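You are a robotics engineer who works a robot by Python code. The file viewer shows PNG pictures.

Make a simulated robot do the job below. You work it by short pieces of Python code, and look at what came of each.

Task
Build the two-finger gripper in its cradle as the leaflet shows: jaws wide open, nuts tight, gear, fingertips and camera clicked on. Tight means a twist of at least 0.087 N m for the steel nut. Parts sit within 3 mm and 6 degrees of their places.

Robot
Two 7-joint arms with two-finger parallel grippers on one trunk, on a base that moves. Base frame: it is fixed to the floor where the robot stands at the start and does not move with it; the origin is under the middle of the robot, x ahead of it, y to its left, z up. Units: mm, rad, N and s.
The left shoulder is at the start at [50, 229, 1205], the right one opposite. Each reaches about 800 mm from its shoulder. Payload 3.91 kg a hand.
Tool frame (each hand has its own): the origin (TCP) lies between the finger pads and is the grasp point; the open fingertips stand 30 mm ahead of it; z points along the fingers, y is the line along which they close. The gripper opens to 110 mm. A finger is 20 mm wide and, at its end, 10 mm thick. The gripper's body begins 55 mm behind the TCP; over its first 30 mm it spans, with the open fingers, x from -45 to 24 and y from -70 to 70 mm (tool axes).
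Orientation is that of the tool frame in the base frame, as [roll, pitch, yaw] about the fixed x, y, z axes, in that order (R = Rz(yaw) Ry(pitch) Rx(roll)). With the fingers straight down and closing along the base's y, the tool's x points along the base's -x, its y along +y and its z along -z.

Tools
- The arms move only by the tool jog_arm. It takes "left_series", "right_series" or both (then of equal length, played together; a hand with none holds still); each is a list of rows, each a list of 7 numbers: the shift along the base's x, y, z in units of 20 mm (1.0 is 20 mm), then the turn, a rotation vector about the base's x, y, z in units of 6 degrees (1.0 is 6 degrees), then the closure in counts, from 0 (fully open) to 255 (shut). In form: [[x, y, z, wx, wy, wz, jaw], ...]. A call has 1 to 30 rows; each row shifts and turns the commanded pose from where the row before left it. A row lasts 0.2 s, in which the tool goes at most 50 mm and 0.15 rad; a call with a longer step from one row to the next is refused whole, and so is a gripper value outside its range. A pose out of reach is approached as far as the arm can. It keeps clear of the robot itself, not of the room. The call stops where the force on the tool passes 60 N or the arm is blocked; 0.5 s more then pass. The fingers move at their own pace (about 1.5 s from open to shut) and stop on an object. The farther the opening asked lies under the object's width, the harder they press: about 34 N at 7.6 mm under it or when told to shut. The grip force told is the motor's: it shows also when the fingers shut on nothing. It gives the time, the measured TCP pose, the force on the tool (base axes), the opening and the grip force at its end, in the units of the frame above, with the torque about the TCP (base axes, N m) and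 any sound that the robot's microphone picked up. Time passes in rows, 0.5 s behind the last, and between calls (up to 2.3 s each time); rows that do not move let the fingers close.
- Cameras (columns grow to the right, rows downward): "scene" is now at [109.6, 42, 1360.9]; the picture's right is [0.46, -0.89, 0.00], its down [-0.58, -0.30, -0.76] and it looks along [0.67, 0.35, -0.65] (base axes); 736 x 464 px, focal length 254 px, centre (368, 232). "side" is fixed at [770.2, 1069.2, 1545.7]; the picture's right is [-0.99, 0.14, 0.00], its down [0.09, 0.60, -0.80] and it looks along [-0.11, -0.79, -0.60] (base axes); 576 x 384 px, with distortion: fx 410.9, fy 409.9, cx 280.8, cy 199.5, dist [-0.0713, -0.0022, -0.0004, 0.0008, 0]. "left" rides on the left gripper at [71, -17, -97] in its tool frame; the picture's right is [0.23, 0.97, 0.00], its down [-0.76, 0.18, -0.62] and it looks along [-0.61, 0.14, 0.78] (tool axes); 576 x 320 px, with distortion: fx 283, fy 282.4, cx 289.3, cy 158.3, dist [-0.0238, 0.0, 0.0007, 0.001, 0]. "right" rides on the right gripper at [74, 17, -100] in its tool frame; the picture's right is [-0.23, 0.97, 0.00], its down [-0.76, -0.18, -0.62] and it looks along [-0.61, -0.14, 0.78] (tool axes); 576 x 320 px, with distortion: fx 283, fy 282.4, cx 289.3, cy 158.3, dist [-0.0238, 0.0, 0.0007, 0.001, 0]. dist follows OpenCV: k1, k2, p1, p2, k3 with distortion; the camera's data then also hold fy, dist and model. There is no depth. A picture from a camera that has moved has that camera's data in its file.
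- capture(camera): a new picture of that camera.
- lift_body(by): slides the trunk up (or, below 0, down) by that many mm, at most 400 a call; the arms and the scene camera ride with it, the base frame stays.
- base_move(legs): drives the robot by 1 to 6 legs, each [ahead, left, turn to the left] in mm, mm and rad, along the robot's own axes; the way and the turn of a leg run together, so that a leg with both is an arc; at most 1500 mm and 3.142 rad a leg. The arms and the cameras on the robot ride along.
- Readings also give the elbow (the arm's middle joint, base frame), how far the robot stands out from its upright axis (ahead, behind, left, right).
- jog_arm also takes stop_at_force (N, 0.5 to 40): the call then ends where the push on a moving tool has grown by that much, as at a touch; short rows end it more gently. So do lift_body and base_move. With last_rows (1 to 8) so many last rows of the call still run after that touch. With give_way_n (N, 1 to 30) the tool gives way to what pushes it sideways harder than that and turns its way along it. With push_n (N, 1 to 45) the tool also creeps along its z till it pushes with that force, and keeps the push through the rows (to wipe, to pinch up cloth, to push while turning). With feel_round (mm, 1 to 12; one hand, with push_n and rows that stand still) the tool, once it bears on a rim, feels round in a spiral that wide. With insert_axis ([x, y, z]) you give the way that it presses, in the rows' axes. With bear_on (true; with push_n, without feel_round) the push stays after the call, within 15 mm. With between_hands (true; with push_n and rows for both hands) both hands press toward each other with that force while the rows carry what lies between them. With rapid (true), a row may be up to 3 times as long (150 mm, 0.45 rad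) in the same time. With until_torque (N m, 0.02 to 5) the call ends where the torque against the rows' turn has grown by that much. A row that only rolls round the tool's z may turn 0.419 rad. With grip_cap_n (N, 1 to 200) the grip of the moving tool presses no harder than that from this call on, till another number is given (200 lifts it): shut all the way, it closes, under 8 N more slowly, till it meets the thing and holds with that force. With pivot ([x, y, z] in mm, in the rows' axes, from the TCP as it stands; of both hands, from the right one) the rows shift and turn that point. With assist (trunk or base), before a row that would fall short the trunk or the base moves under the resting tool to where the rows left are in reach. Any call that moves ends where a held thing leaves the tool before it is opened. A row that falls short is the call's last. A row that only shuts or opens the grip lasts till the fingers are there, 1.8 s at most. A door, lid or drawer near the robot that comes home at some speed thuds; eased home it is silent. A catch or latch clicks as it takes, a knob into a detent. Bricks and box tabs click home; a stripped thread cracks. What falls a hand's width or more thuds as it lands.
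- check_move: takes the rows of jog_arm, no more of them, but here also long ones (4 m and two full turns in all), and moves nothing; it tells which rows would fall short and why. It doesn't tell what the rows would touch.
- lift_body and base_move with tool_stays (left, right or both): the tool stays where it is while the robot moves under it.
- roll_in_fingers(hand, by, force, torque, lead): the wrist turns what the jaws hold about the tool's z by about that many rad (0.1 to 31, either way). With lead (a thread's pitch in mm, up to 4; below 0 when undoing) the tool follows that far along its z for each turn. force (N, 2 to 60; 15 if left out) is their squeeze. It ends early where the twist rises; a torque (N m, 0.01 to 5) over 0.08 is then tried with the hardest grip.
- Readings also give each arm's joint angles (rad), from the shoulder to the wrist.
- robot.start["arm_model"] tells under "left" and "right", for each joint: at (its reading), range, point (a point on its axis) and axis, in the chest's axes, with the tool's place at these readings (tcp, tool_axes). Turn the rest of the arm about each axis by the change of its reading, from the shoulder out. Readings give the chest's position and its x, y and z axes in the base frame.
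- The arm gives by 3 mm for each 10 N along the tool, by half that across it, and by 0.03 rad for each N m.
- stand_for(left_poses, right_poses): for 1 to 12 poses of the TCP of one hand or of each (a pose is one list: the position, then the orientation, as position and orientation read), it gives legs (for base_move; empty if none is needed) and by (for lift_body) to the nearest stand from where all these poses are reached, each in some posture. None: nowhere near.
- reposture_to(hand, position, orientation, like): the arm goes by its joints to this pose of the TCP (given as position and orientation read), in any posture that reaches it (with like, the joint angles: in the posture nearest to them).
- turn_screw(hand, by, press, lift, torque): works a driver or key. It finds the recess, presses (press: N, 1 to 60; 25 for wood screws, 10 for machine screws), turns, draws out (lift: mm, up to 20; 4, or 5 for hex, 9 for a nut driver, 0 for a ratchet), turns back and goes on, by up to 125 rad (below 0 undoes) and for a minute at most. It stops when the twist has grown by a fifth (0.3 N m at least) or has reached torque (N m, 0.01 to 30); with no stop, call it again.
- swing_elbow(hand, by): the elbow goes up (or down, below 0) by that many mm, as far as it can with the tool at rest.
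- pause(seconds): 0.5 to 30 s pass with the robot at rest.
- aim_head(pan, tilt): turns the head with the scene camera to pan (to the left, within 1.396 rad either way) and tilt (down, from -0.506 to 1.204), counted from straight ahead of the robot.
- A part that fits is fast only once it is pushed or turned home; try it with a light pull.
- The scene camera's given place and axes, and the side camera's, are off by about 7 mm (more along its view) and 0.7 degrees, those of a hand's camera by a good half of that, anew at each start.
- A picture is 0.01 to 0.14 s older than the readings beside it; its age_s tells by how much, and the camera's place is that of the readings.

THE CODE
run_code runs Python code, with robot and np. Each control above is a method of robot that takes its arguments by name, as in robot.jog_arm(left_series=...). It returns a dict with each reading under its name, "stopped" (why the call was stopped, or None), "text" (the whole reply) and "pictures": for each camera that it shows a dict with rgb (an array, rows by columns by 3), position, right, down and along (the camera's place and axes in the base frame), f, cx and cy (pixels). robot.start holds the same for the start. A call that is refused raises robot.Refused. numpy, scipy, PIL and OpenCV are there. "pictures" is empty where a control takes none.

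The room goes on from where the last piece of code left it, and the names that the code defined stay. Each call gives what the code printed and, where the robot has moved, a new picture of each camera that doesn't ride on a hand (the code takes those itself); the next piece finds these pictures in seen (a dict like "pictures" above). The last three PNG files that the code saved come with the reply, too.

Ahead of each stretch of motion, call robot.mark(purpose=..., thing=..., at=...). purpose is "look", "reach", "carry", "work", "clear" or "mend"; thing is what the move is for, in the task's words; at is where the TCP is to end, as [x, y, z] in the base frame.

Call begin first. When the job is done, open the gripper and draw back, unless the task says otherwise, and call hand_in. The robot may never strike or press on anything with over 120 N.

Request:
begin()

```text
The code runs in /workdir/runs/start0.
time: 0.0
left_position: [230.3, 267.1, 1196.9]
left_orientation: [3.141, 0.001, -3.14]
left_contact_force: [-0.4, -0.7, -1.1]
left_torque: [-0.02, -0.01, 0.0]
left_gripper_width: 110.2
left_gripper_force: 0.1
left_joint angles: [0.248, 2.133, 0.394, 2.4, -0.724, 1.557, -2.274]
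left_elbow: [27.5, 487.9, 1374.7]
right_position: [456.4, -49.8, 1162.5]
right_orientation: [-3.142, -0.001, 3.141]
right_contact_force: [0.7, -0.3, -0.7]
right_torque: [0.02, -0.01, -0.02]
right_gripper_width: 110.0
right_gripper_force: 0.0
right_joint angles: [1.861, 0.356, -1.491, 1.529, -1.304, 1.758, -1.932]
right_elbow: [335.4, -320.3, 1291.3]
trunk travel left (down, up): [-425.0, 78.0]
robot x, y, heading: [1.4, 0.1, -0.001]
stands out: [502.0, 295.0, 560.0, 379.0]
chest position: [0.5, -0.5, 1204.7]
chest axes: [[1.0, 0.0, 0.0], [0.0, 1.0, 0.0], [0.0, 0.0, 1.0]]
head pan, tilt: [0.482, 0.714]
at 0 s; pictures: scene, side
```

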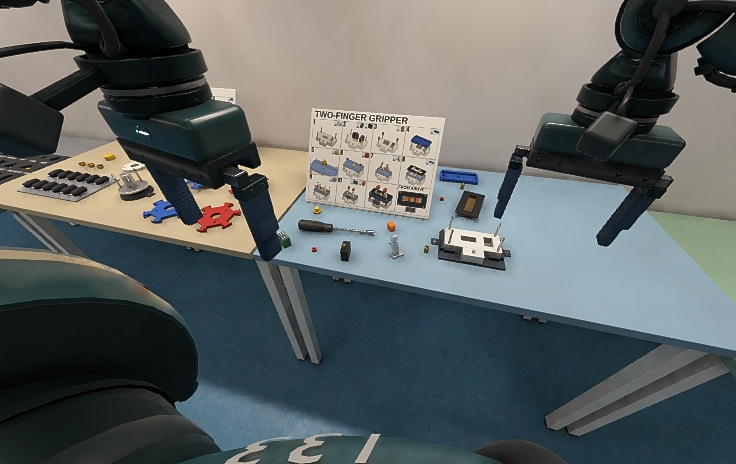

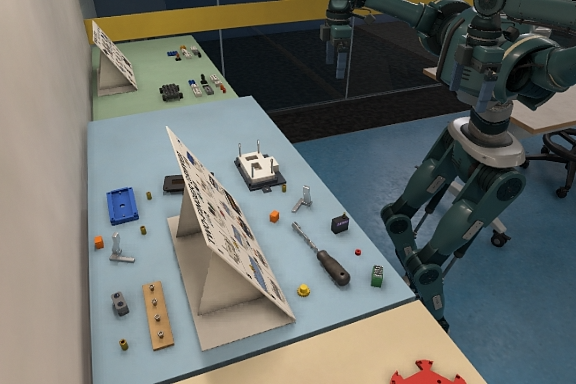

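```python
from PIL import Image
import cv2, json
print(robot.start.keys())
for k,v in robot.start.items():
    if k not in('pictures','text'): print(k, v)
P={}
for c in ['scene','side','left','right']:
    r=robot.capture(camera=c)
    p=r['pictures'][c]
    P[c]=p
    print(c,{k:v for k,v in p.items() if k!='rgb'})
    Image.fromarray(p['rgb']).save(f'{c}0.png')
im=Image.fromarray(P['scene']['rgb']).crop((270,90,540,290)).resize((1350,1000),Image.LANCZOS); im.save('a.png')
Image.fromarray(P['left']['rgb']).resize((1152,640),Image.LANCZOS).save('b.png')
Image.fromarray(P['right']['rgb']).resize((1152,640),Image.LANCZOS).save('c.png')
```

```text
dict_keys(['stopped', 'text', 'time', 'left_position', 'left_orientation', 'left_contact_force', 'left_torque', 'left_gripper_width', 'left_gripper_force', 'left_joint angles', 'left_elbow', 'right_position', 'right_orientation', 'right_contact_force', 'right_torque', 'right_gripper_width', 'right_gripper_force', 'right_joint angles', 'right_elbow', 'trunk travel left (down, up)', 'robot x, y, heading', 'stands out', 'chest position', 'chest axes', 'head pan, tilt', 'pictures', 'arm_model'])
stopped None
time 0.0
left_position [230.3, 267.1, 1196.9]
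left_orientation [3.141, 0.001, -3.14]
left_contact_force [-0.4, -0.7, -1.1]
left_torque [-0.02, -0.01, 0.0]
left_gripper_width 110.2
left_gripper_force 0.1
left_joint angles [0.248, 2.133, 0.394, 2.4, -0.724, 1.557, -2.274]
left_elbow [27.5, 487.9, 1374.7]
right_position [456.4, -49.8, 1162.5]
right_orientation [-3.142, -0.001, 3.141]
right_contact_force [0.7, -0.3, -0.7]
right_torque [0.02, -0.01, -0.02]
right_gripper_width 110.0
right_gripper_force 0.0
right_joint angles [1.861, 0.356, -1.491, 1.529, -1.304, 1.758, -1.932]
right_elbow [335.4, -320.3, 1291.3]
trunk travel left (down, up) [-425.0, 78.0]
robot x, y, heading [1.4, 0.1, -0.001]
stands out [502.0, 295.0, 560.0, 379.0]
chest position [0.5, -0.5, 1204.7]
chest axes [[1.0, 0.0, 0.0], [0.0, 1.0, 0.0], [0.0, 0.0, 1.0]]
head pan, tilt [0.482, 0.714]
arm_model {'left': {'at': [0.24836, 2.13227, 0.39462, 2.39983, -0.72484, 1.55666, -2.27451], 'range': [[-1.15192, 2.96706], [-0.40143, 2.56563], [-2.56563, 2.56563], [0.03491, 2.51327], [-2.86234, 2.86234], [-2.00713, 2.00713], [-3.00197, 3.00197]], 'point': [[50.0, 164.6, 0.0], [50.0, 229.0, 0.0], [37.8, 307.7, 48.0], [25.7, 487.3, 170.9], [98.1, 422.5, 184.5], [230.1, 267.0, 181.6], [230.1, 267.0, 126.6]], 'axis': [[0.0, -1.0, 0.0], [0.9693, 0.0, 0.2458], [0.1309, -0.8464, -0.5162], [0.5647, 0.4916, -0.6629], [-0.647, 0.7624, 0.0141], [0.7624, 0.6471, 0.0], [0.0, 0.0001, 1.0]], 'slides': [False, False, False, False, False, False, False], 'tcp': [230.1, 267.0, -8.4], 'tool_axes': [[-1.0, -0.0001, 0.0], [-0.0001, 1.0, -0.0001], [0.0, -0.0001, -1.0]]}, 'right': {'at': [1.85982, 0.3557, -1.49086, 1.52891, -1.30341, 1.75842, -1.93225], 'range': [[-1.15192, 2.96706], [-0.40143, 2.56563], [-2.56563, 2.56563], [0.03491, 2.51327], [-2.86234, 2.86234], [-2.00713, 2.00713], [-3.00197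, 3.00197]], 'point': [[50.0, -164.6, 0.0], [50.0, -229.0, 0.0], [133.6, -261.4, 24.8], [334.7, -318.3, 86.3], [385.8, -237.8, 109.4], [456.6, -50.3, 147.5], [456.6, -50.3, 92.5]], 'axis': [[0.0, -1.0, 0.0], [0.2849, 0.0, -0.9585], [0.8985, -0.3483, 0.2671], [-0.3107, -0.0749, 0.9476], [0.3473, 0.919, 0.1865], [-0.9354, 0.3535, 0.0], [0.0, 0.0, -1.0]], 'slides': [False, False, False, False, False, False, False], 'tcp': [456.6, -50.3, -42.5], 'tool_axes': [[-1.0, 0.0, 0.0], [0.0, 1.0, 0.0], [0.0, 0.0, -1.0]]}}
scene {'position': array([ 109.6,   42. , 1360.9]), 'right': array([ 0.463 , -0.8863,  0.    ]), 'down': array([-0.5805, -0.3032, -0.7557]), 'along': array([ 0.6698,  0.3499, -0.6549]), 'f': 254.3, 'cx': 368.0, 'cy': 232.0, 'age_s': 0.042}
side {'position': array([ 770.2, 1069.2, 1545.7]), 'right': array([-0.9898,  0.1423,  0.    ]), 'down': array([ 0.086 ,  0.5986, -0.7964]), 'along': array([-0.1133, -0.7883, -0.6047]), 'f': 410.9, 'cx': 280.8, 'cy': 199.5, 'fy': 409.9, 'dist': array([-0.0713, -0.0022, -0.0004,  0.0008,  0.    ]), 'model': 'radial', 'age_s': 0.033}
left {'position': array([ 159.5,  251.3, 1293.3]), 'right': array([-0.2273,  0.9738,  0.002 ]), 'down': array([0.7623, 0.1766, 0.6227]), 'along': array([ 0.606 ,  0.1431, -0.7824]), 'f': 283.0, 'cx': 289.3, 'cy': 158.3, 'fy': 282.4, 'dist': array([-0.0238,  0.    ,  0.0007,  0.001 ,  0.    ]), 'model': 'radial', 'age_s': 0.027}
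right {'position': array([ 383.6,  -32.7, 1262.7]), 'right': array([2.284e-01, 9.736e-01, 6.000e-04]), 'down': array([ 0.7613, -0.179 ,  0.6232]), 'along': array([ 0.6069, -0.1418, -0.782 ]), 'f': 283.0, 'cx': 289.3, 'cy': 158.3, 'fy': 282.4, 'dist': array([-0.0238,  0.    ,  0.0007,  0.001 ,  0.    ]), 'model': 'radial', 'age_s': 0.024}
at 0 s; pictures: a.png, b.png, c.png
```

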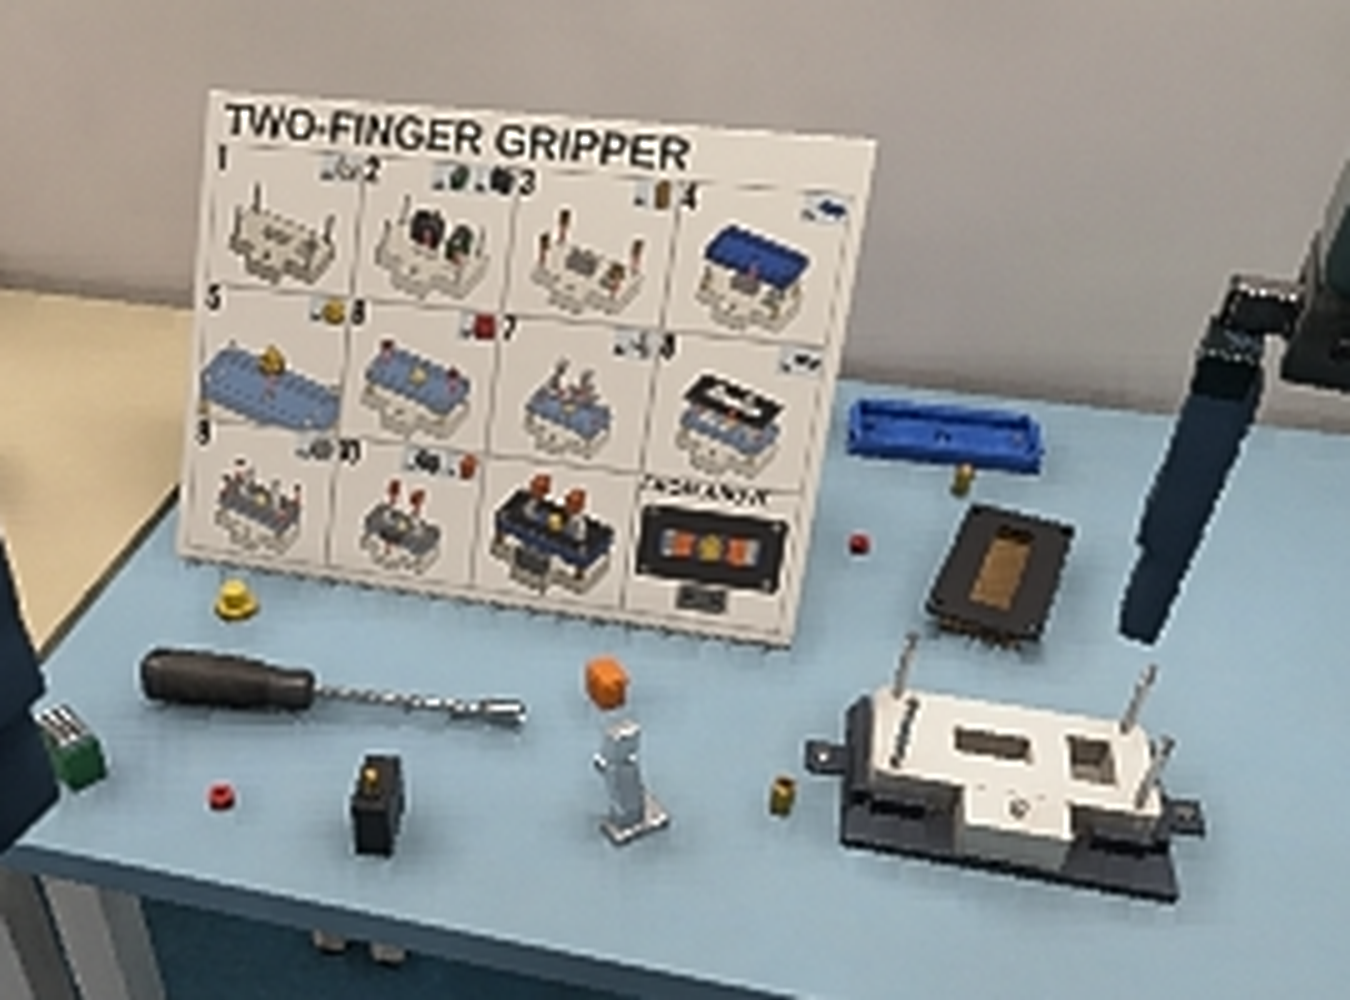

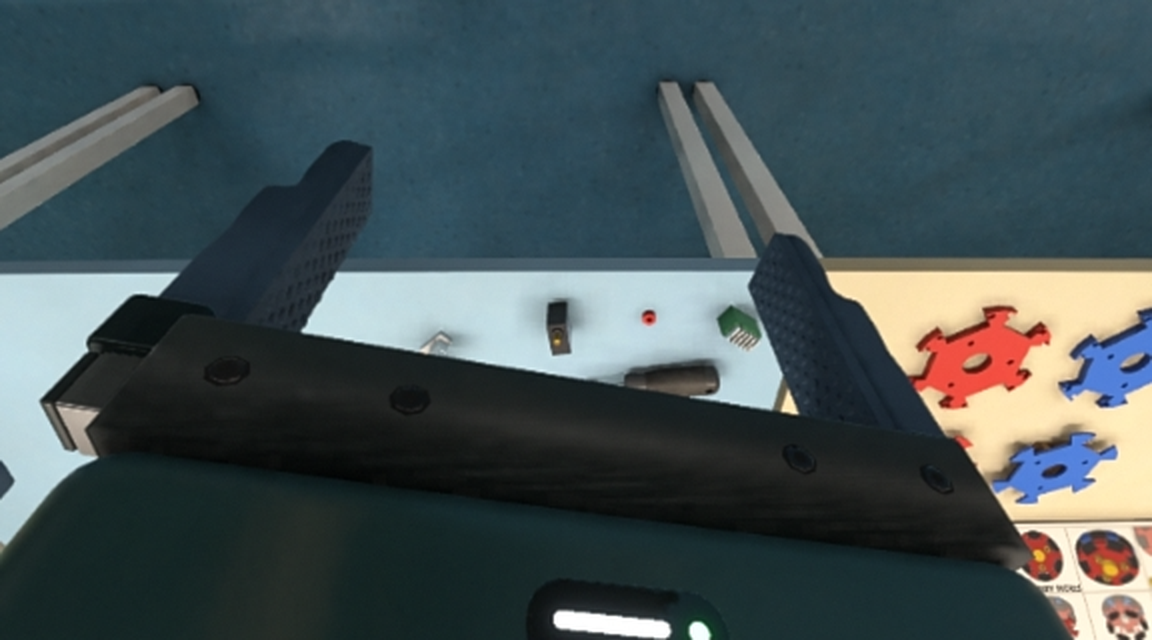

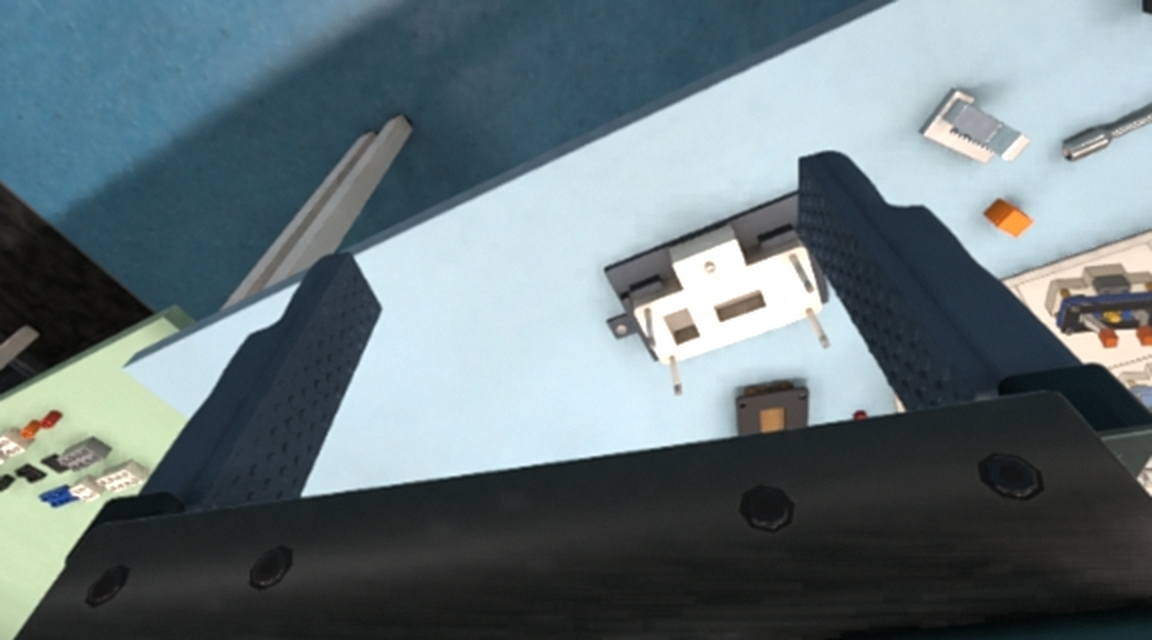

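```python
Image.fromarray(P['side']['rgb']).crop((80,110,400,384)).resize((1280,1096),Image.LANCZOS).save('a.png')
Image.fromarray(P['scene']['rgb']).crop((300,100,455,225)).resize((1395,1125),Image.BICUBIC).save('b.png')
print(robot.start['text'])
```

```text
time: 0.0
left_position: [230.3, 267.1, 1196.9]
left_orientation: [3.141, 0.001, -3.14]
left_contact_force: [-0.4, -0.7, -1.1]
left_torque: [-0.02, -0.01, 0.0]
left_gripper_width: 110.2
left_gripper_force: 0.1
left_joint angles: [0.248, 2.133, 0.394, 2.4, -0.724, 1.557, -2.274]
left_elbow: [27.5, 487.9, 1374.7]
right_position: [456.4, -49.8, 1162.5]
right_orientation: [-3.142, -0.001, 3.141]
right_contact_force: [0.7, -0.3, -0.7]
right_torque: [0.02, -0.01, -0.02]
right_gripper_width: 110.0
right_gripper_force: 0.0
right_joint angles: [1.861, 0.356, -1.491, 1.529, -1.304, 1.758, -1.932]
right_elbow: [335.4, -320.3, 1291.3]
trunk travel left (down, up): [-425.0, 78.0]
robot x, y, heading: [1.4, 0.1, -0.001]
stands out: [502.0, 295.0, 560.0, 379.0]
chest position: [0.5, -0.5, 1204.7]
chest axes: [[1.0, 0.0, 0.0], [0.0, 1.0, 0.0], [0.0, 0.0, 1.0]]
head pan, tilt: [0.482, 0.714]
at 0 s; pictures: a.png, b.png
```

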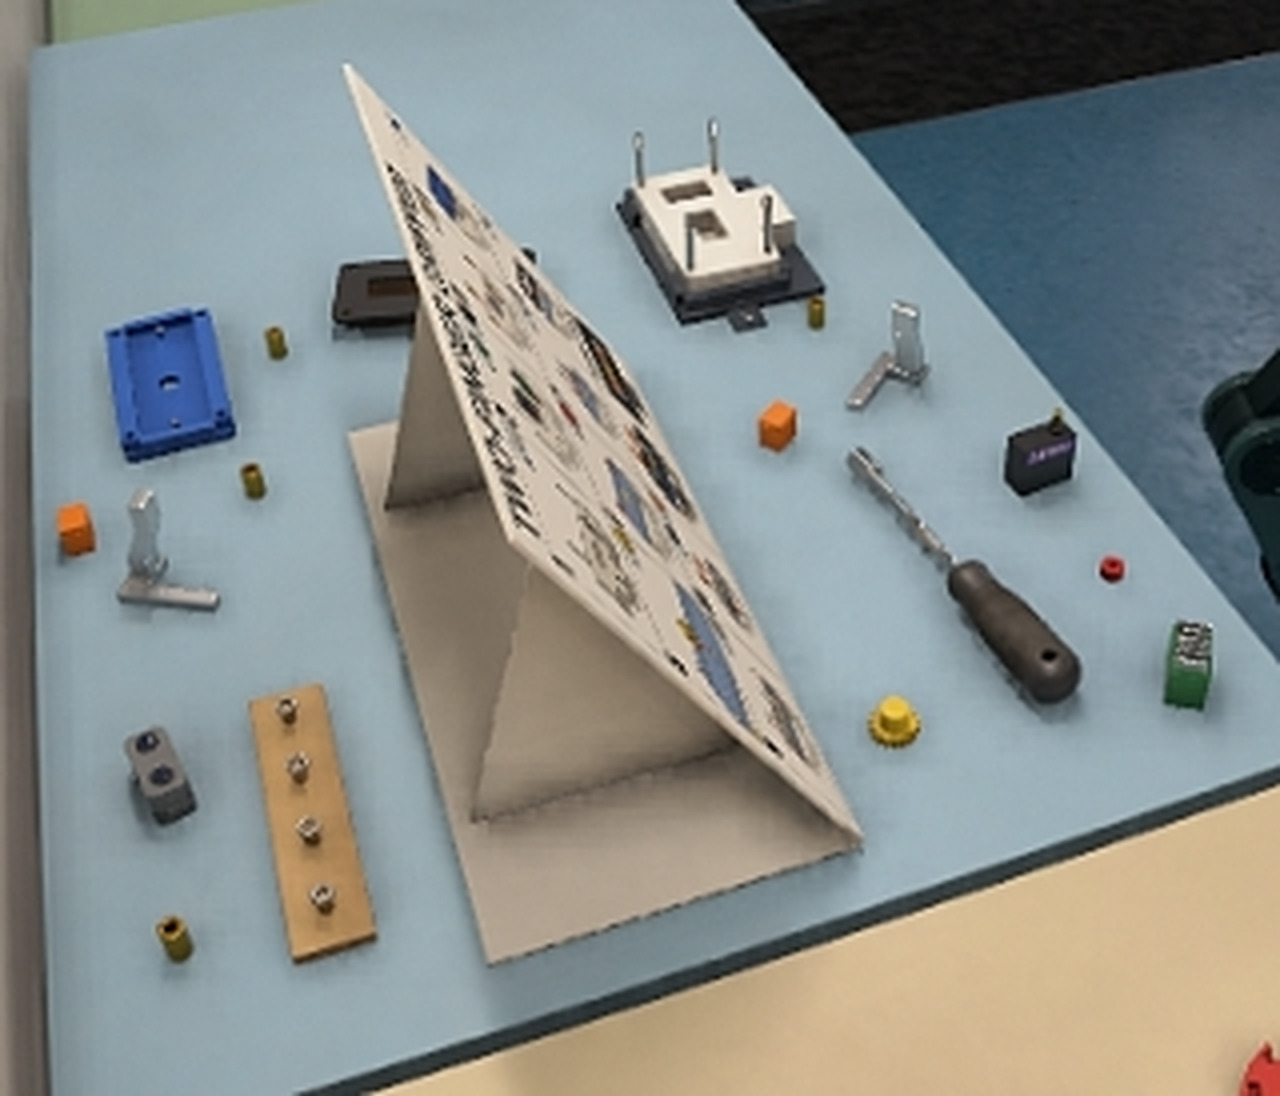

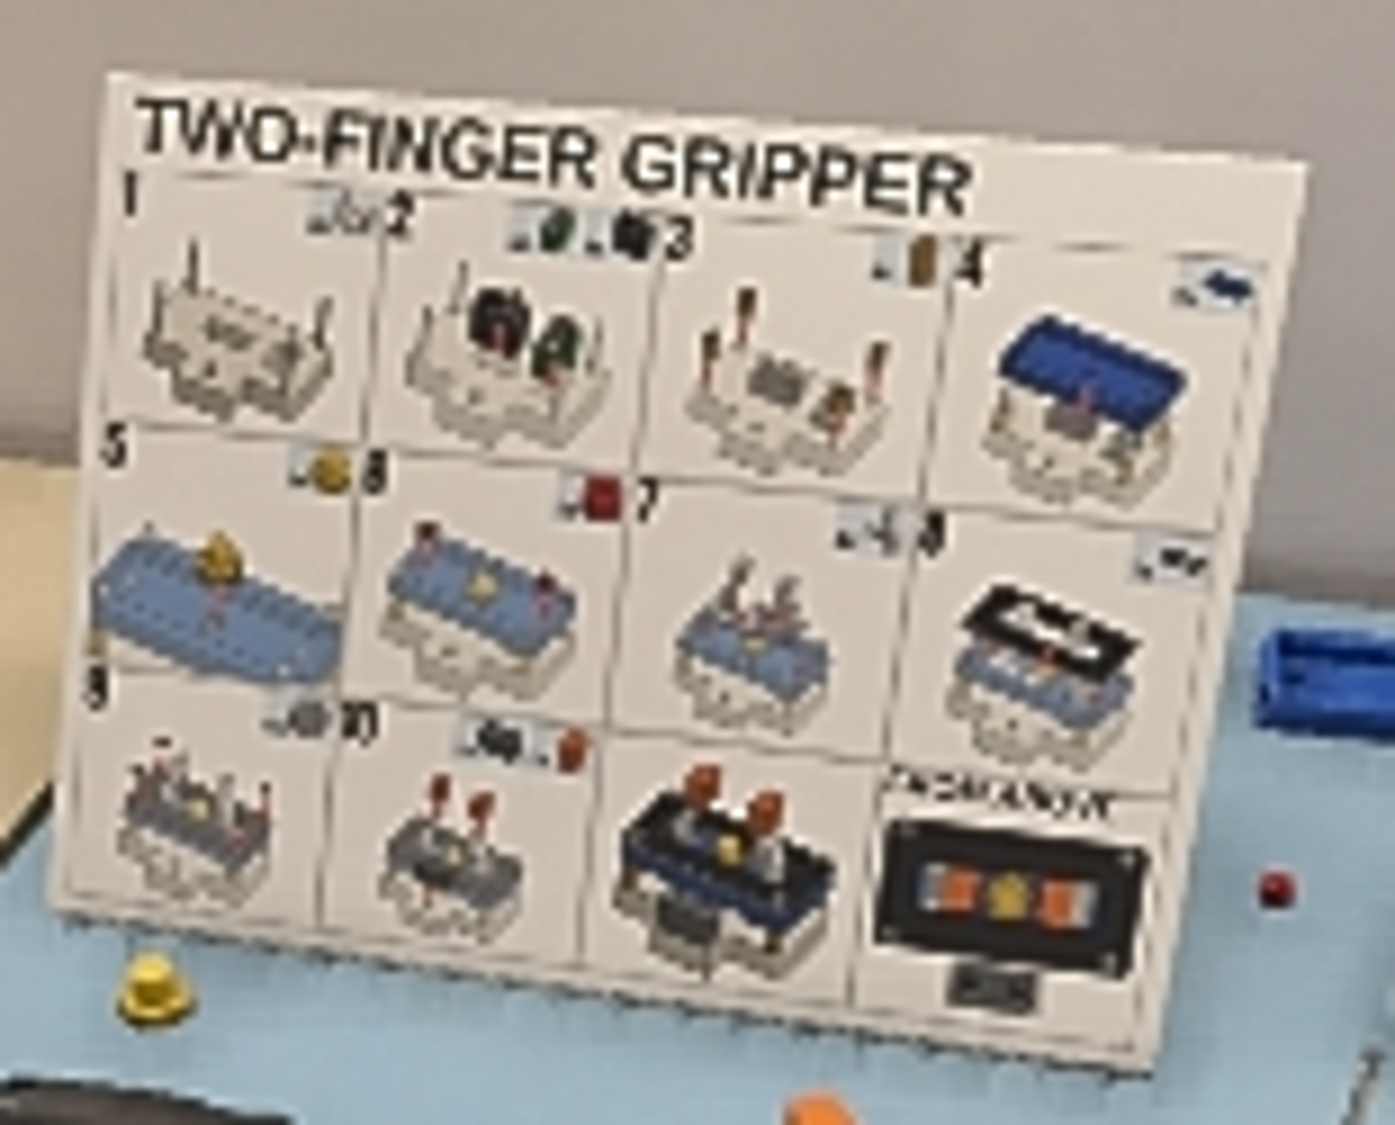

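```python
from scipy.spatial.transform import Rotation as Rot
np.set_printoptions(precision=1,suppress=True,linewidth=150)
def KD(p):
    K=np.array([[p['f'],0,p['cx']],[0,p.get('fy',p['f']),p['cy']],[0,0,1.]])
    D=np.array(p.get('dist',np.zeros(5)),float)
    return K,D
def camR(p): return np.array([p['right'],p['down'],p['along']],float).T
def ray(p,uv):
    K,D=KD(p)
    n=cv2.undistortPoints(np.array([[uv]],float),K,D)[0,0]
    d=camR(p)@np.array([n[0],n[1],1.]); return np.array(p['position'],float),d/np.linalg.norm(d)
def proj(p,X):
    K,D=KD(p); X=np.atleast_2d(np.array(X,float))
    c=(X-np.array(p['position']))@camR(p)
    uv,_=cv2.projectPoints(c,np.zeros(3),np.zeros(3),K,D); return uv[:,0,:]
def onz(p,uv,z):
    o,d=ray(p,uv); return o+d*(z-o[2])/d[2]
def tri(obs):
    A=np.zeros((3,3));b=np.zeros(3);rs=[]
    for p,uv in obs:
        o,d=ray(p,uv);M=np.eye(3)-np.outer(d,d);A+=M;b+=M@o;rs.append((o,M))
    X=np.linalg.solve(A,b)
    return X,[round(float(np.linalg.norm(M@(X-o))),1) for o,M in rs]
sc=lambda x,y:(270+x/5-.5,90+y/5-.5)
sd=lambda x,y:(80+x/4-.5,110+y/4-.5)
S,D_=P['scene'],P['side']
pts={'red':((221,797),(1112,570)),'gear':((236,600),(895,718)),'orange':((606,682),(777,426)),'brass':((783,795),(816,312)),
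'servo_top':((370,775),(1057,412)),'leafTL':((210,90),(512,542)),'leafTR':((877,140),(346,65)),'leafBL':((178,555),(860,840)),
'brass2':((962,480),(276,343)),'postBL':((912,635),(690,215)),'postBR':((1153,665),(638,135)),'postFR':((1168,738),(713,120)),'cradleFL':((843,843),(824,292)),'tooltip':((524,712),(853,455)),'handle':((143,672),(1062,695)),'blue':((944,436),(170,383))}
for k,(a,b) in pts.items():
    print(k,*tri([(S,sc(*a)),(D_,sd(*b))]))
```

```text
red [489.7 408.6 861.2] [2.9, 2.9]
gear [638.9 506.9 868.1] [2.8, 2.8]
orange [670.9 256.3 869.3] [1.2, 1.2]
brass [627.3 131.3 867.7] [0.5, 0.5]
servo_top [502.9 315.9 908.4] [3.0, 3.0]
leafTL [ 814.4  617.1 1125.4] [0.6, 0.6]
leafTR [ 909.  206. 1124.] [2.2, 2.2]
leafBL [669.1 578.6 863.7] [3.6, 3.6]
brass2 [1005.4  116.4  871. ] [1.1, 1.1]
postBL [711.2  95.2 934.2] [0.2, 0.2]
postBR [740.9 -24.7 935. ] [1.3, 1.3]
postFR [682.6 -38.2 935.3] [0.8, 0.8]
cradleFL [616.   93.1 858.1] [0.0, 0.0]
tooltip [626.1 289.2 866.7] [1.7, 1.7]
handle [547.6 507.9 872.3] [3.5, 3.5]
blue [1075.2  144.5  865.9] [1.8, 1.8]
at 0 s; pictures: none, as the robot has not moved
```

```python
def ortho(p,c,half,z,s=1.0,yaw=0.0,interp=cv2.INTER_CUBIC):
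    # top view: up = +x (turned by yaw), left = +y
    hx,hy=(half,half) if np.isscalar(half) else half
    nr,nc=int(2*hx*s),int(2*hy*s)
    a=hx-(np.arange(nr)+.5)/s; b=hy-(np.arange(nc)+.5)/s
    A,B=np.meshgrid(a,b,indexing='ij')
    X=np.stack([c[0]+A*np.cos(yaw)-B*np.sin(yaw),c[1]+A*np.sin(yaw)+B*np.cos(yaw),np.full_like(A,z)],-1).reshape(-1,3)
    cc=(X-np.array(p['position']))@camR(p); K,D=KD(p)
    zz=np.maximum(cc[:,2],1e-3); x=cc[:,0]/zz;y=cc[:,1]/zz;r2=x*x+y*y
    f=1+D[0]*r2+D[1]*r2*r2
    xd=x*f+2*D[2]*x*y+D[3]*(r2+2*x*x); yd=y*f+D[2]*(r2+2*y*y)+2*D[3]*x*y
    u=K[0,0]*xd+K[0,2];v=K[1,1]*yd+K[1,2]
    u[(r2>4)]=-10
    return cv2.remap(p['rgb'],u.reshape(nr,nc).astype('f4'),v.reshape(nr,nc).astype('f4'),interp)
def grid(im,c,half,s,step=100):
    hx,hy=(half,half) if np.isscalar(half) else half
    im=im.copy()
    for x in np.arange(np.ceil((c[0]-hx)/step)*step,c[0]+hx,step):
        r=int((c[0]+hx-x)*s); cv2.line(im,(0,r),(im.shape[1],r),(255,255,0),1); cv2.putText(im,str(int(x)),(2,r-2),0,.45,(255,0,0),1)
    for y in np.arange(np.ceil((c[1]-hy)/step)*step,c[1]+hy,step):
        r=int((c[1]+hy-y)*s); cv2.line(im,(r,0),(r,im.shape[0]),(255,255,0),1); cv2.putText(im,str(int(y)),(r+2,12),0,.45,(255,0,0),1)
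    return im
c=(780,250);h=(430,550)
Image.fromarray(grid(ortho(D_,c,h,858,1.3),c,h,1.3)).save('a.png')
Image.fromarray(grid(ortho(S,c,h,858,1.3),c,h,1.3)).save('b.png')
Image.fromarray(P['side']['rgb']).crop((300,0,576,384)).resize((828,1152),Image.LANCZOS).save('c.png')
```

```text
at 0 s; pictures: a.png, b.png, c.png
```

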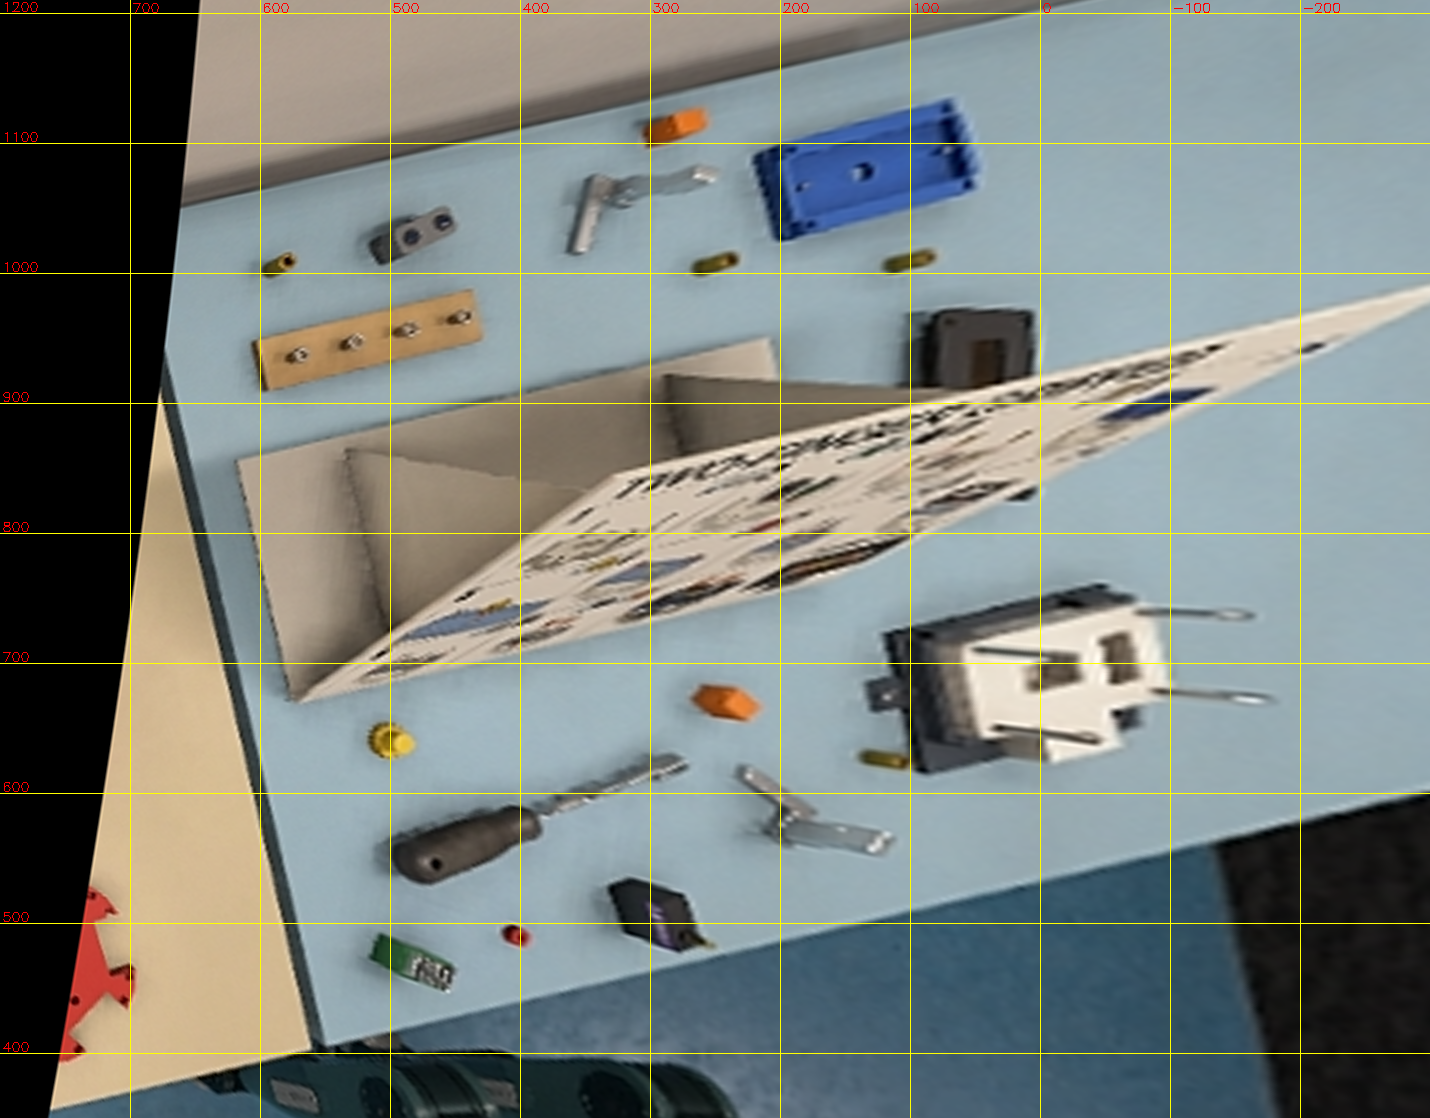

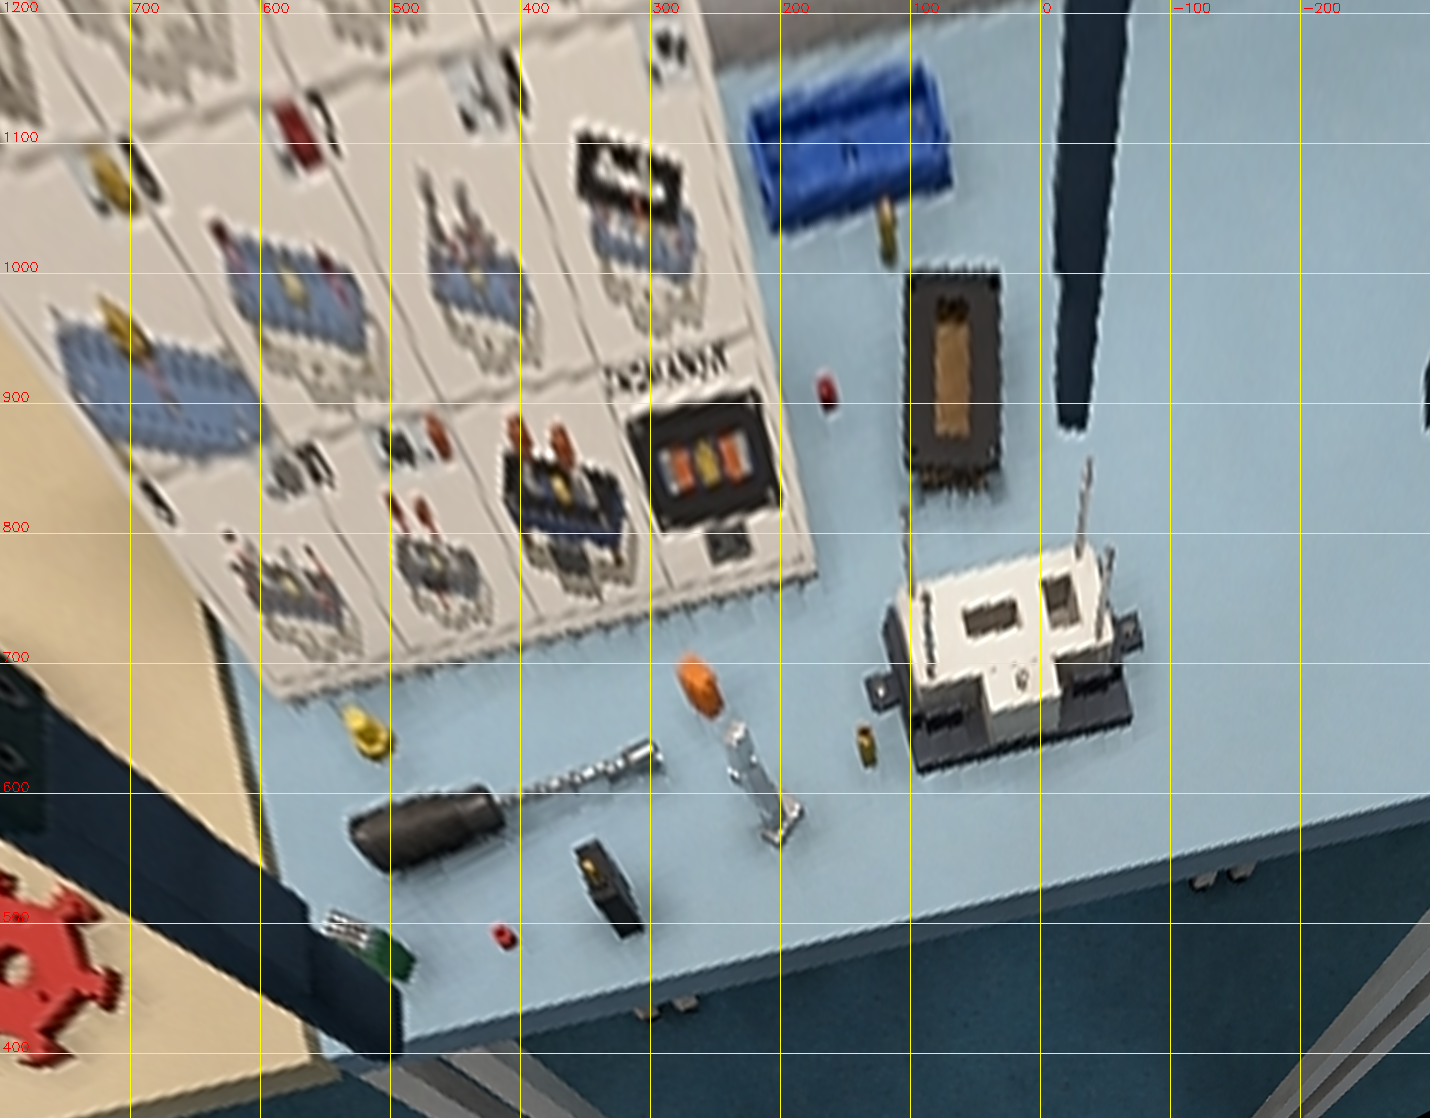

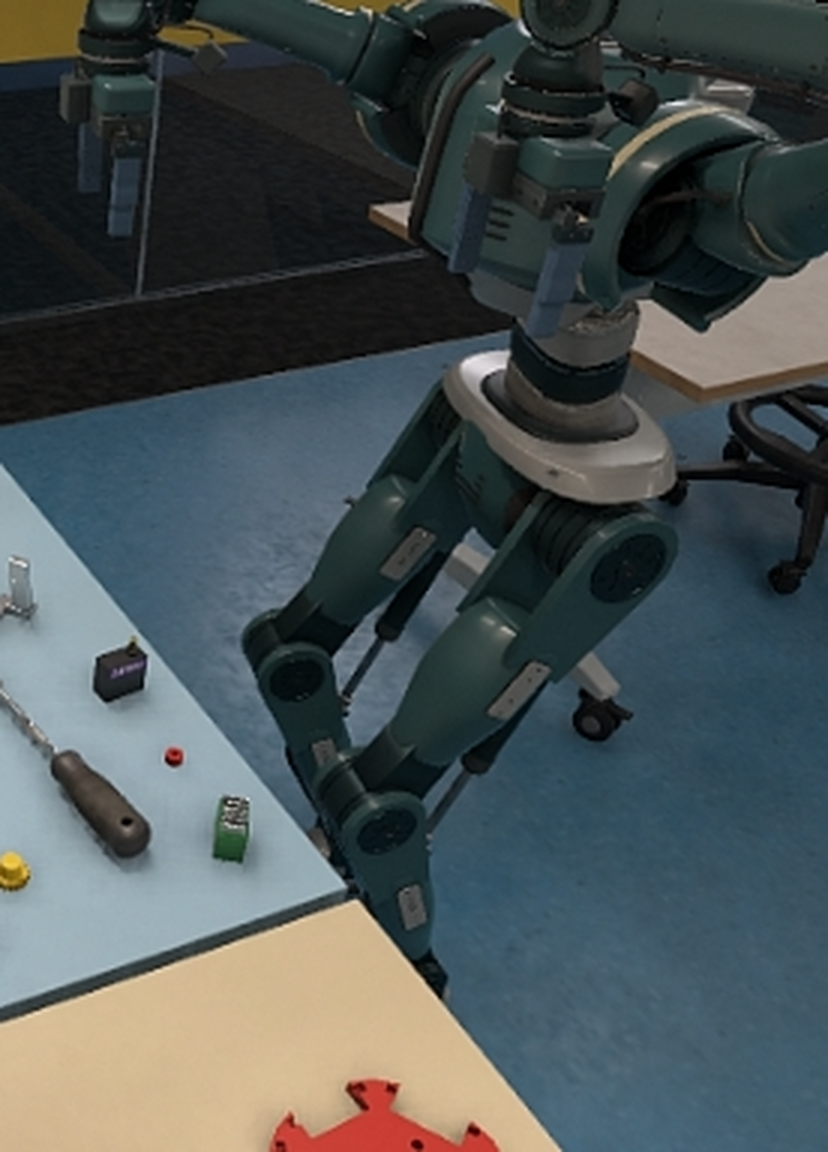

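```python
def ony(p,uv,y):
    o,d=ray(p,uv); return o+d*(y-o[1])/d[1]
rb=lambda x,y:(300+x/3-.5,y/3-.5)
for nm,uv,ys in [('hipL',(630,567),(130,160,190)),('kneeL',(385,830),(130,160,190)),('kneeR',(293,680),(-40,-70,-100)),('waist',(572,355),(40,60)),('pelvisfront',(447,378),(-120,-80,0)),('pelvis side',(590,498),(130,160,190)),('thighL',(415,680),(80,110,140)),('chestlow',(420,250),(0,-40)),('footL',(432,975),(130,160))]:
    print(nm,[ony(D_,rb(*uv),y) for y in ys])
down=[np.pi,0,np.pi]
for pos in [(690,30,960),(950,510,890),(1020,505,890),(1075,145,890),(1108,295,890)]:
    for h in ['left','right']:
        r=robot.stand_for(**{h+'_poses':[list(pos)+down]})
        print(pos,h,r['text'] if r else None)
Image.fromarray(P['side']['rgb']).crop((370,90,576,350)).resize((1030,1300),Image.LANCZOS).save('c.png')
```

```text
hipL [array([-110.9,  130. ,  789.1]), array([-82.8, 160. , 813.3]), array([-54.7, 190. , 837.5])]
kneeL [array([ 84.5, 130. , 407.7]), array([106.4, 160. , 444.1]), array([128.3, 190. , 480.4])]
kneeR [array([160.5, -40. , 517.5]), array([144. , -70. , 489.7]), array([ 127.5, -100. ,  461.9])]
waist [array([ -25. ,   40. , 1000.8]), array([  -9.5,   60. , 1011.4])]
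pelvisfront [array([   6.9, -120. ,  895.1]), array([ 32.5, -80. , 917. ]), array([ 83.9,   0. , 960.8])]
pelvis side [array([-29.8, 130. , 884.1]), array([ -4.3, 160. , 905.2]), array([ 21.3, 190. , 926.3])]
thighL [array([ 72.1,  80. , 609. ]), array([ 93.2, 110. , 637.5]), array([114.4, 140. , 665.9])]
chestlow [array([ 148.5,    0. , 1103.7]), array([ 125.2,  -40. , 1087.2])]
footL [array([-66.7, 130. ,  77. ]), array([-39.9, 160. , 123.9])]
(690, 30, 960) left legs: [[225.0, -75.0, 0.0]]
by: 0.0
(690, 30, 960) right legs: [[225.0, 75.0, 0.0]]
by: 0.0
(950, 510, 890) left legs: [[225.0, 300.0, 0.0], [0.0, 0.0, -1.047]]
by: -100.0
(950, 510, 890) right legs: [[225.0, 300.0, 0.0], [0.0, 0.0, 1.571]]
by: -100.0
(1020, 505, 890) left legs: None
by: None
(1020, 505, 890) right legs: None
by: None
(1075, 145, 890) left legs: [[300.0, 75.0, 0.0], [0.0, 0.0, -1.047]]
by: -100.0
(1075, 145, 890) right legs: [[300.0, 75.0, 0.0], [0.0, 0.0, 1.571]]
by: -100.0
(1108, 295, 890) left legs: None
by: None
(1108, 295, 890) right legs: None
by: None
at 0 s; pictures: scene, side, c.png
```

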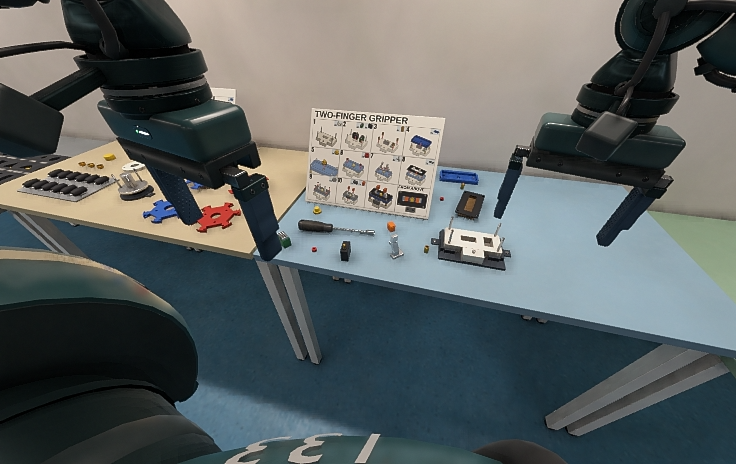

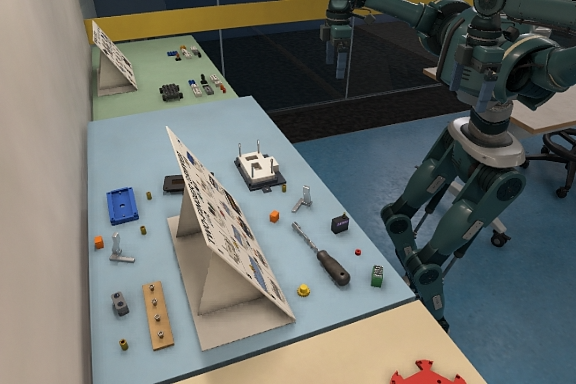

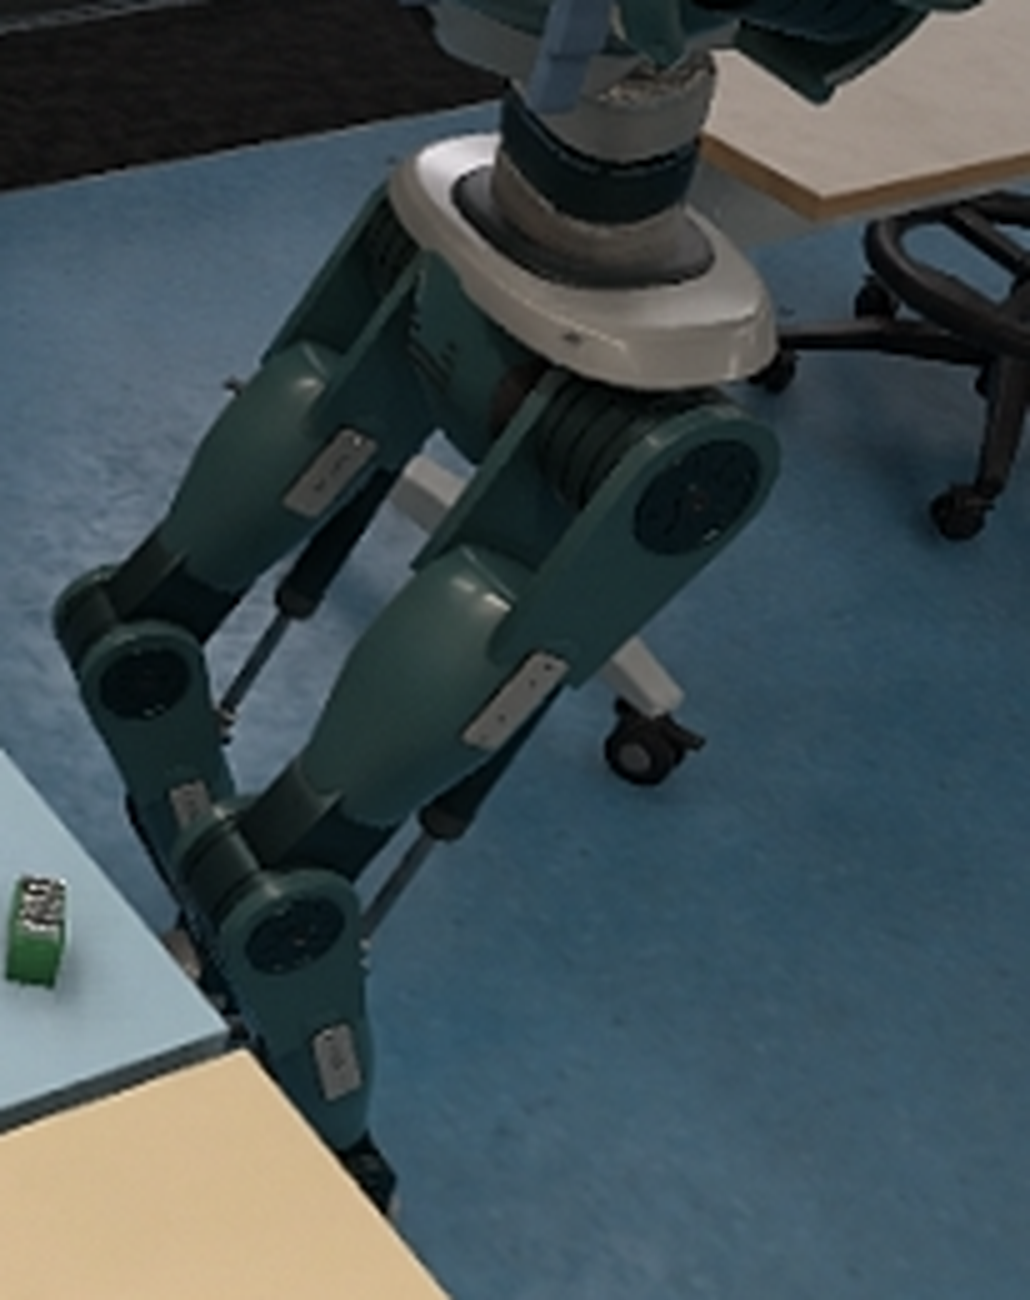

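```python
import time
AM=robot.start['arm_model']
TH=np.radians(12.9); ZT=857.
def T2B(u,v,z=None):
    x=u*np.cos(TH)-v*np.sin(TH); y=u*np.sin(TH)+v*np.cos(TH)
    return np.array([x,y] if z is None else [x,y,z])
def B2T(p):
    p=np.array(p,float); q=p.copy()
    q[...,0]=p[...,0]*np.cos(TH)+p[...,1]*np.sin(TH); q[...,1]=-p[...,0]*np.sin(TH)+p[...,1]*np.cos(TH); return q
def Rz(a): return Rot.from_euler('z',a).as_matrix()
def rv(v): return Rot.from_rotvec(v).as_matrix()
def fk(h,q):
    m=AM[h]; R=np.eye(3); t=np.zeros(3); pts=[];axs=[]
    for i in range(7):
        p=np.array(m['point'][i]);a=np.array(m['axis'][i]);a=a/np.linalg.norm(a)
        pts.append(R@p+t);axs.append(R@a)
        Ri=rv(a*(q[i]-m['at'][i])); t=t+R@(p-Ri@p); R=R@Ri
    return R@np.array(m['tcp'])+t, R@np.array(m['tool_axes']).T, np.array(pts),np.array(axs)
def ik(h,pos,Rt,q0,elbow=None,it=150):
    q=np.array(q0,float); lo,hi=np.array(AM[h]['range']).T
    for k in range(it):
        p,R,pts,ax=fk(h,q)
        e=np.r_[(pos-p)/300,Rot.from_matrix(Rt@R.T).as_rotvec()]
        J=np.vstack([np.cross(ax,p-pts).T/300,ax.T])
        Ji=J.T@np.linalg.inv(J@J.T+1e-4*np.eye(6))
        dq=Ji@e
        if elbow is not None and k<it-15:
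            g=np.zeros(7); g[:3]=np.cross(ax[:3],pts[3]-pts[:3])@elbow/300
            dq+=(np.eye(7)-np.linalg.pinv(J)@J)@g*.8
        elif np.linalg.norm(e)<1e-4: break
        dq*=min(1,.25/max(abs(dq).max(),1e-9))
        q=np.clip(q+dq,lo+.03,hi-.03)
    p,R,pts,ax=fk(h,q)
    return q,np.linalg.norm(pos-p),np.linalg.norm(Rot.from_matrix(Rt@R.T).as_rotvec())
RD=np.diag([-1.,1,-1])
def Rtool(yaw_deg,tilt=0,tdir=0):
    # yaw in table frame (0: camera toward table front, closing along table v); tilt: fingers lean toward table direction tdir
    d=TH+np.radians(tdir); axis=np.array([np.sin(d),-np.cos(d),0])
    return rv(axis*np.radians(tilt))@Rz(TH+np.radians(yaw_deg))@RD
def stand(u,v,hd,z=1283): return T2B(u,v,z),Rz(TH+np.radians(hd))
def test(h,st,tp,R,q0,elbow=np.array([0,0,1.])):
    c,Rc=st
    q,e,er=ik(h,Rc.T@(T2B(*tp)-c),Rc.T@R,q0,elbow)
    p,_,pts,ax=fk(h,q); W=B2T(pts@Rc.T+c)
    a,b=W[3][[0,2]],W[5][[0,2]]; E=np.array([932,1125.]); d=(b-a)/np.linalg.norm(b-a); r=E-a
    return np.round(q,2).tolist(),round(e,1),round(er,2),W[3],W[5],round(float(d[1]*r[0]-d[0]*r[1]),1)
q0=AM['left']['at']
for hd,uu in [(-30,382),(-45,348),(-60,325)]:
  st=stand(uu,250-229*np.cos(np.radians(hd))-50*np.sin(np.radians(hd)),hd)
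  print(hd)
  for tp in [(1040,348,892),(1040,220,892),(1110,353,892),(1110,264,892),(1110,94,915),(684,-126,960)]:
    for yaw in (60,):
        print(tp,yaw,*test('left',st,tp,Rtool(yaw),q0))
```

```text
-30
(1040, 348, 892) 60 [-1.12, 2.41, -0.14, 1.11, -0.04, 0.64, -2.28] 111.5 0.21 [ 830.6  322.5 1364.8] [1059.7  336.6 1170.6] 117.4
(1040, 220, 892) 60 [-1.12, 2.54, 0.04, 1.18, -0.27, 0.61, -1.88] 118.8 0.23 [ 834.5  283.  1375.8] [1058.9  230.5 1182.7] 126.5
(1110, 353, 892) 60 [-1.12, 2.42, -0.09, 0.75, 0.06, 0.87, -2.34] 210.3 0.38 [ 830.9  320.8 1365.3] [1112.8  351.3 1265.2] 192.6
(1110, 264, 892) 60 [-1.12, 2.54, -0.04, 0.83, -0.02, 0.82, -2.15] 204.3 0.36 [ 834.4  284.4 1375.4] [1113.4  273.1 1263.7] 196.2
(1110, 94, 915) 60 [-1.12, 2.54, 0.27, 0.81, -0.34, 0.87, -1.73] 224.7 0.43 [ 834.3  278.8 1377.5] [1115.2  212.  1293.6] 214.0
(684, -126, 960) 60 [-1.01, 2.54, 0.32, 2.06, 0.01, -0.02, -0.95] 204.3 1.16 [ 823.7  284.  1404.6] [ 834.5  114.8 1156.2] -96.1
-45
(1040, 348, 892) 60 [1.67, 1.34, -2.54, 1.09, -1.04, 0.84, -1.78] 0.0 0.0 [ 815.6  402.9 1274.5] [1040.  348. 1082.] 37.7
(1040, 220, 892) 60 [-1.12, 2.41, -0.16, 1.18, -0.04, 0.59, -2.02] 93.5 0.18 [ 845.   245.5 1364.7] [1055.8  204.2 1154.3] 108.2
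(1110, 353, 892) 60 [1.23, 0.99, -2.54, 0.33, -0.36, 1.07, -2.21] 0.0 0.0 [ 840.   314.1 1208.5] [1110.  353. 1082.] 36.6
(1110, 264, 892) 60 [1.39, 0.92, -2.54, 0.52, -0.55, 1.0, -1.97] 0.0 0.0 [ 849.5  285.4 1230.6] [1110.  264. 1082.] 50.8
(1110, 94, 915) 60 [-1.12, 2.54, 0.0, 0.75, -0.05, 0.9, -1.84] 201.9 0.36 [ 838.6  206.3 1375.6] [1112.8  119.7 1287.6] 210.1
(684, -126, 960) 60 [-1.12, 2.54, 0.86, 1.86, -1.5, 0.87, 0.14] 151.7 0.37 [ 833.1  194.1 1385.7] [ 780.1  -66.3 1245. ] -184.5
-60
(1040, 348, 892) 60 [-1.1, 1.93, -0.44, 1.11, -0.0, 0.63, -2.29] 0.0 0.0 [ 851.5  310.6 1313.3] [1040.  348. 1082.] 56.6
(1040, 220, 892) 60 [1.71, 1.39, -2.54, 1.16, -1.13, 0.84, -1.46] 0.0 0.0 [ 845.   341.8 1275.9] [1040.  220. 1082.] 45.7
(1110, 353, 892) 60 [1.13, 1.24, -2.54, 0.41, -0.22, 1.03, -2.23] 0.0 0.0 [ 846.   313.  1220.3] [1110.  353. 1082.] 44.5
(1110, 264, 892) 60 [1.34, 1.18, -2.54, 0.57, -0.49, 0.97, -1.98] 0.0 0.0 [ 853.7  284.8 1237.9] [1110.  264. 1082.] 55.8
(1110, 94, 915) 60 [-1.12, 2.34, -0.09, 0.71, 0.03, 0.93, -1.87] 184.2 0.35 [ 843.1  187.  1358.2] [1111.9   90.6 1264.1] 190.7
(684, -126, 960) 60 [-1.12, 2.54, 0.7, 1.79, -1.39, 0.81, 0.08] 85.4 0.21 [ 813.4  122.6 1383.1] [ 736.2 -111.  1210.2] -213.6
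at 0 s; pictures: none, as the robot has not moved
```

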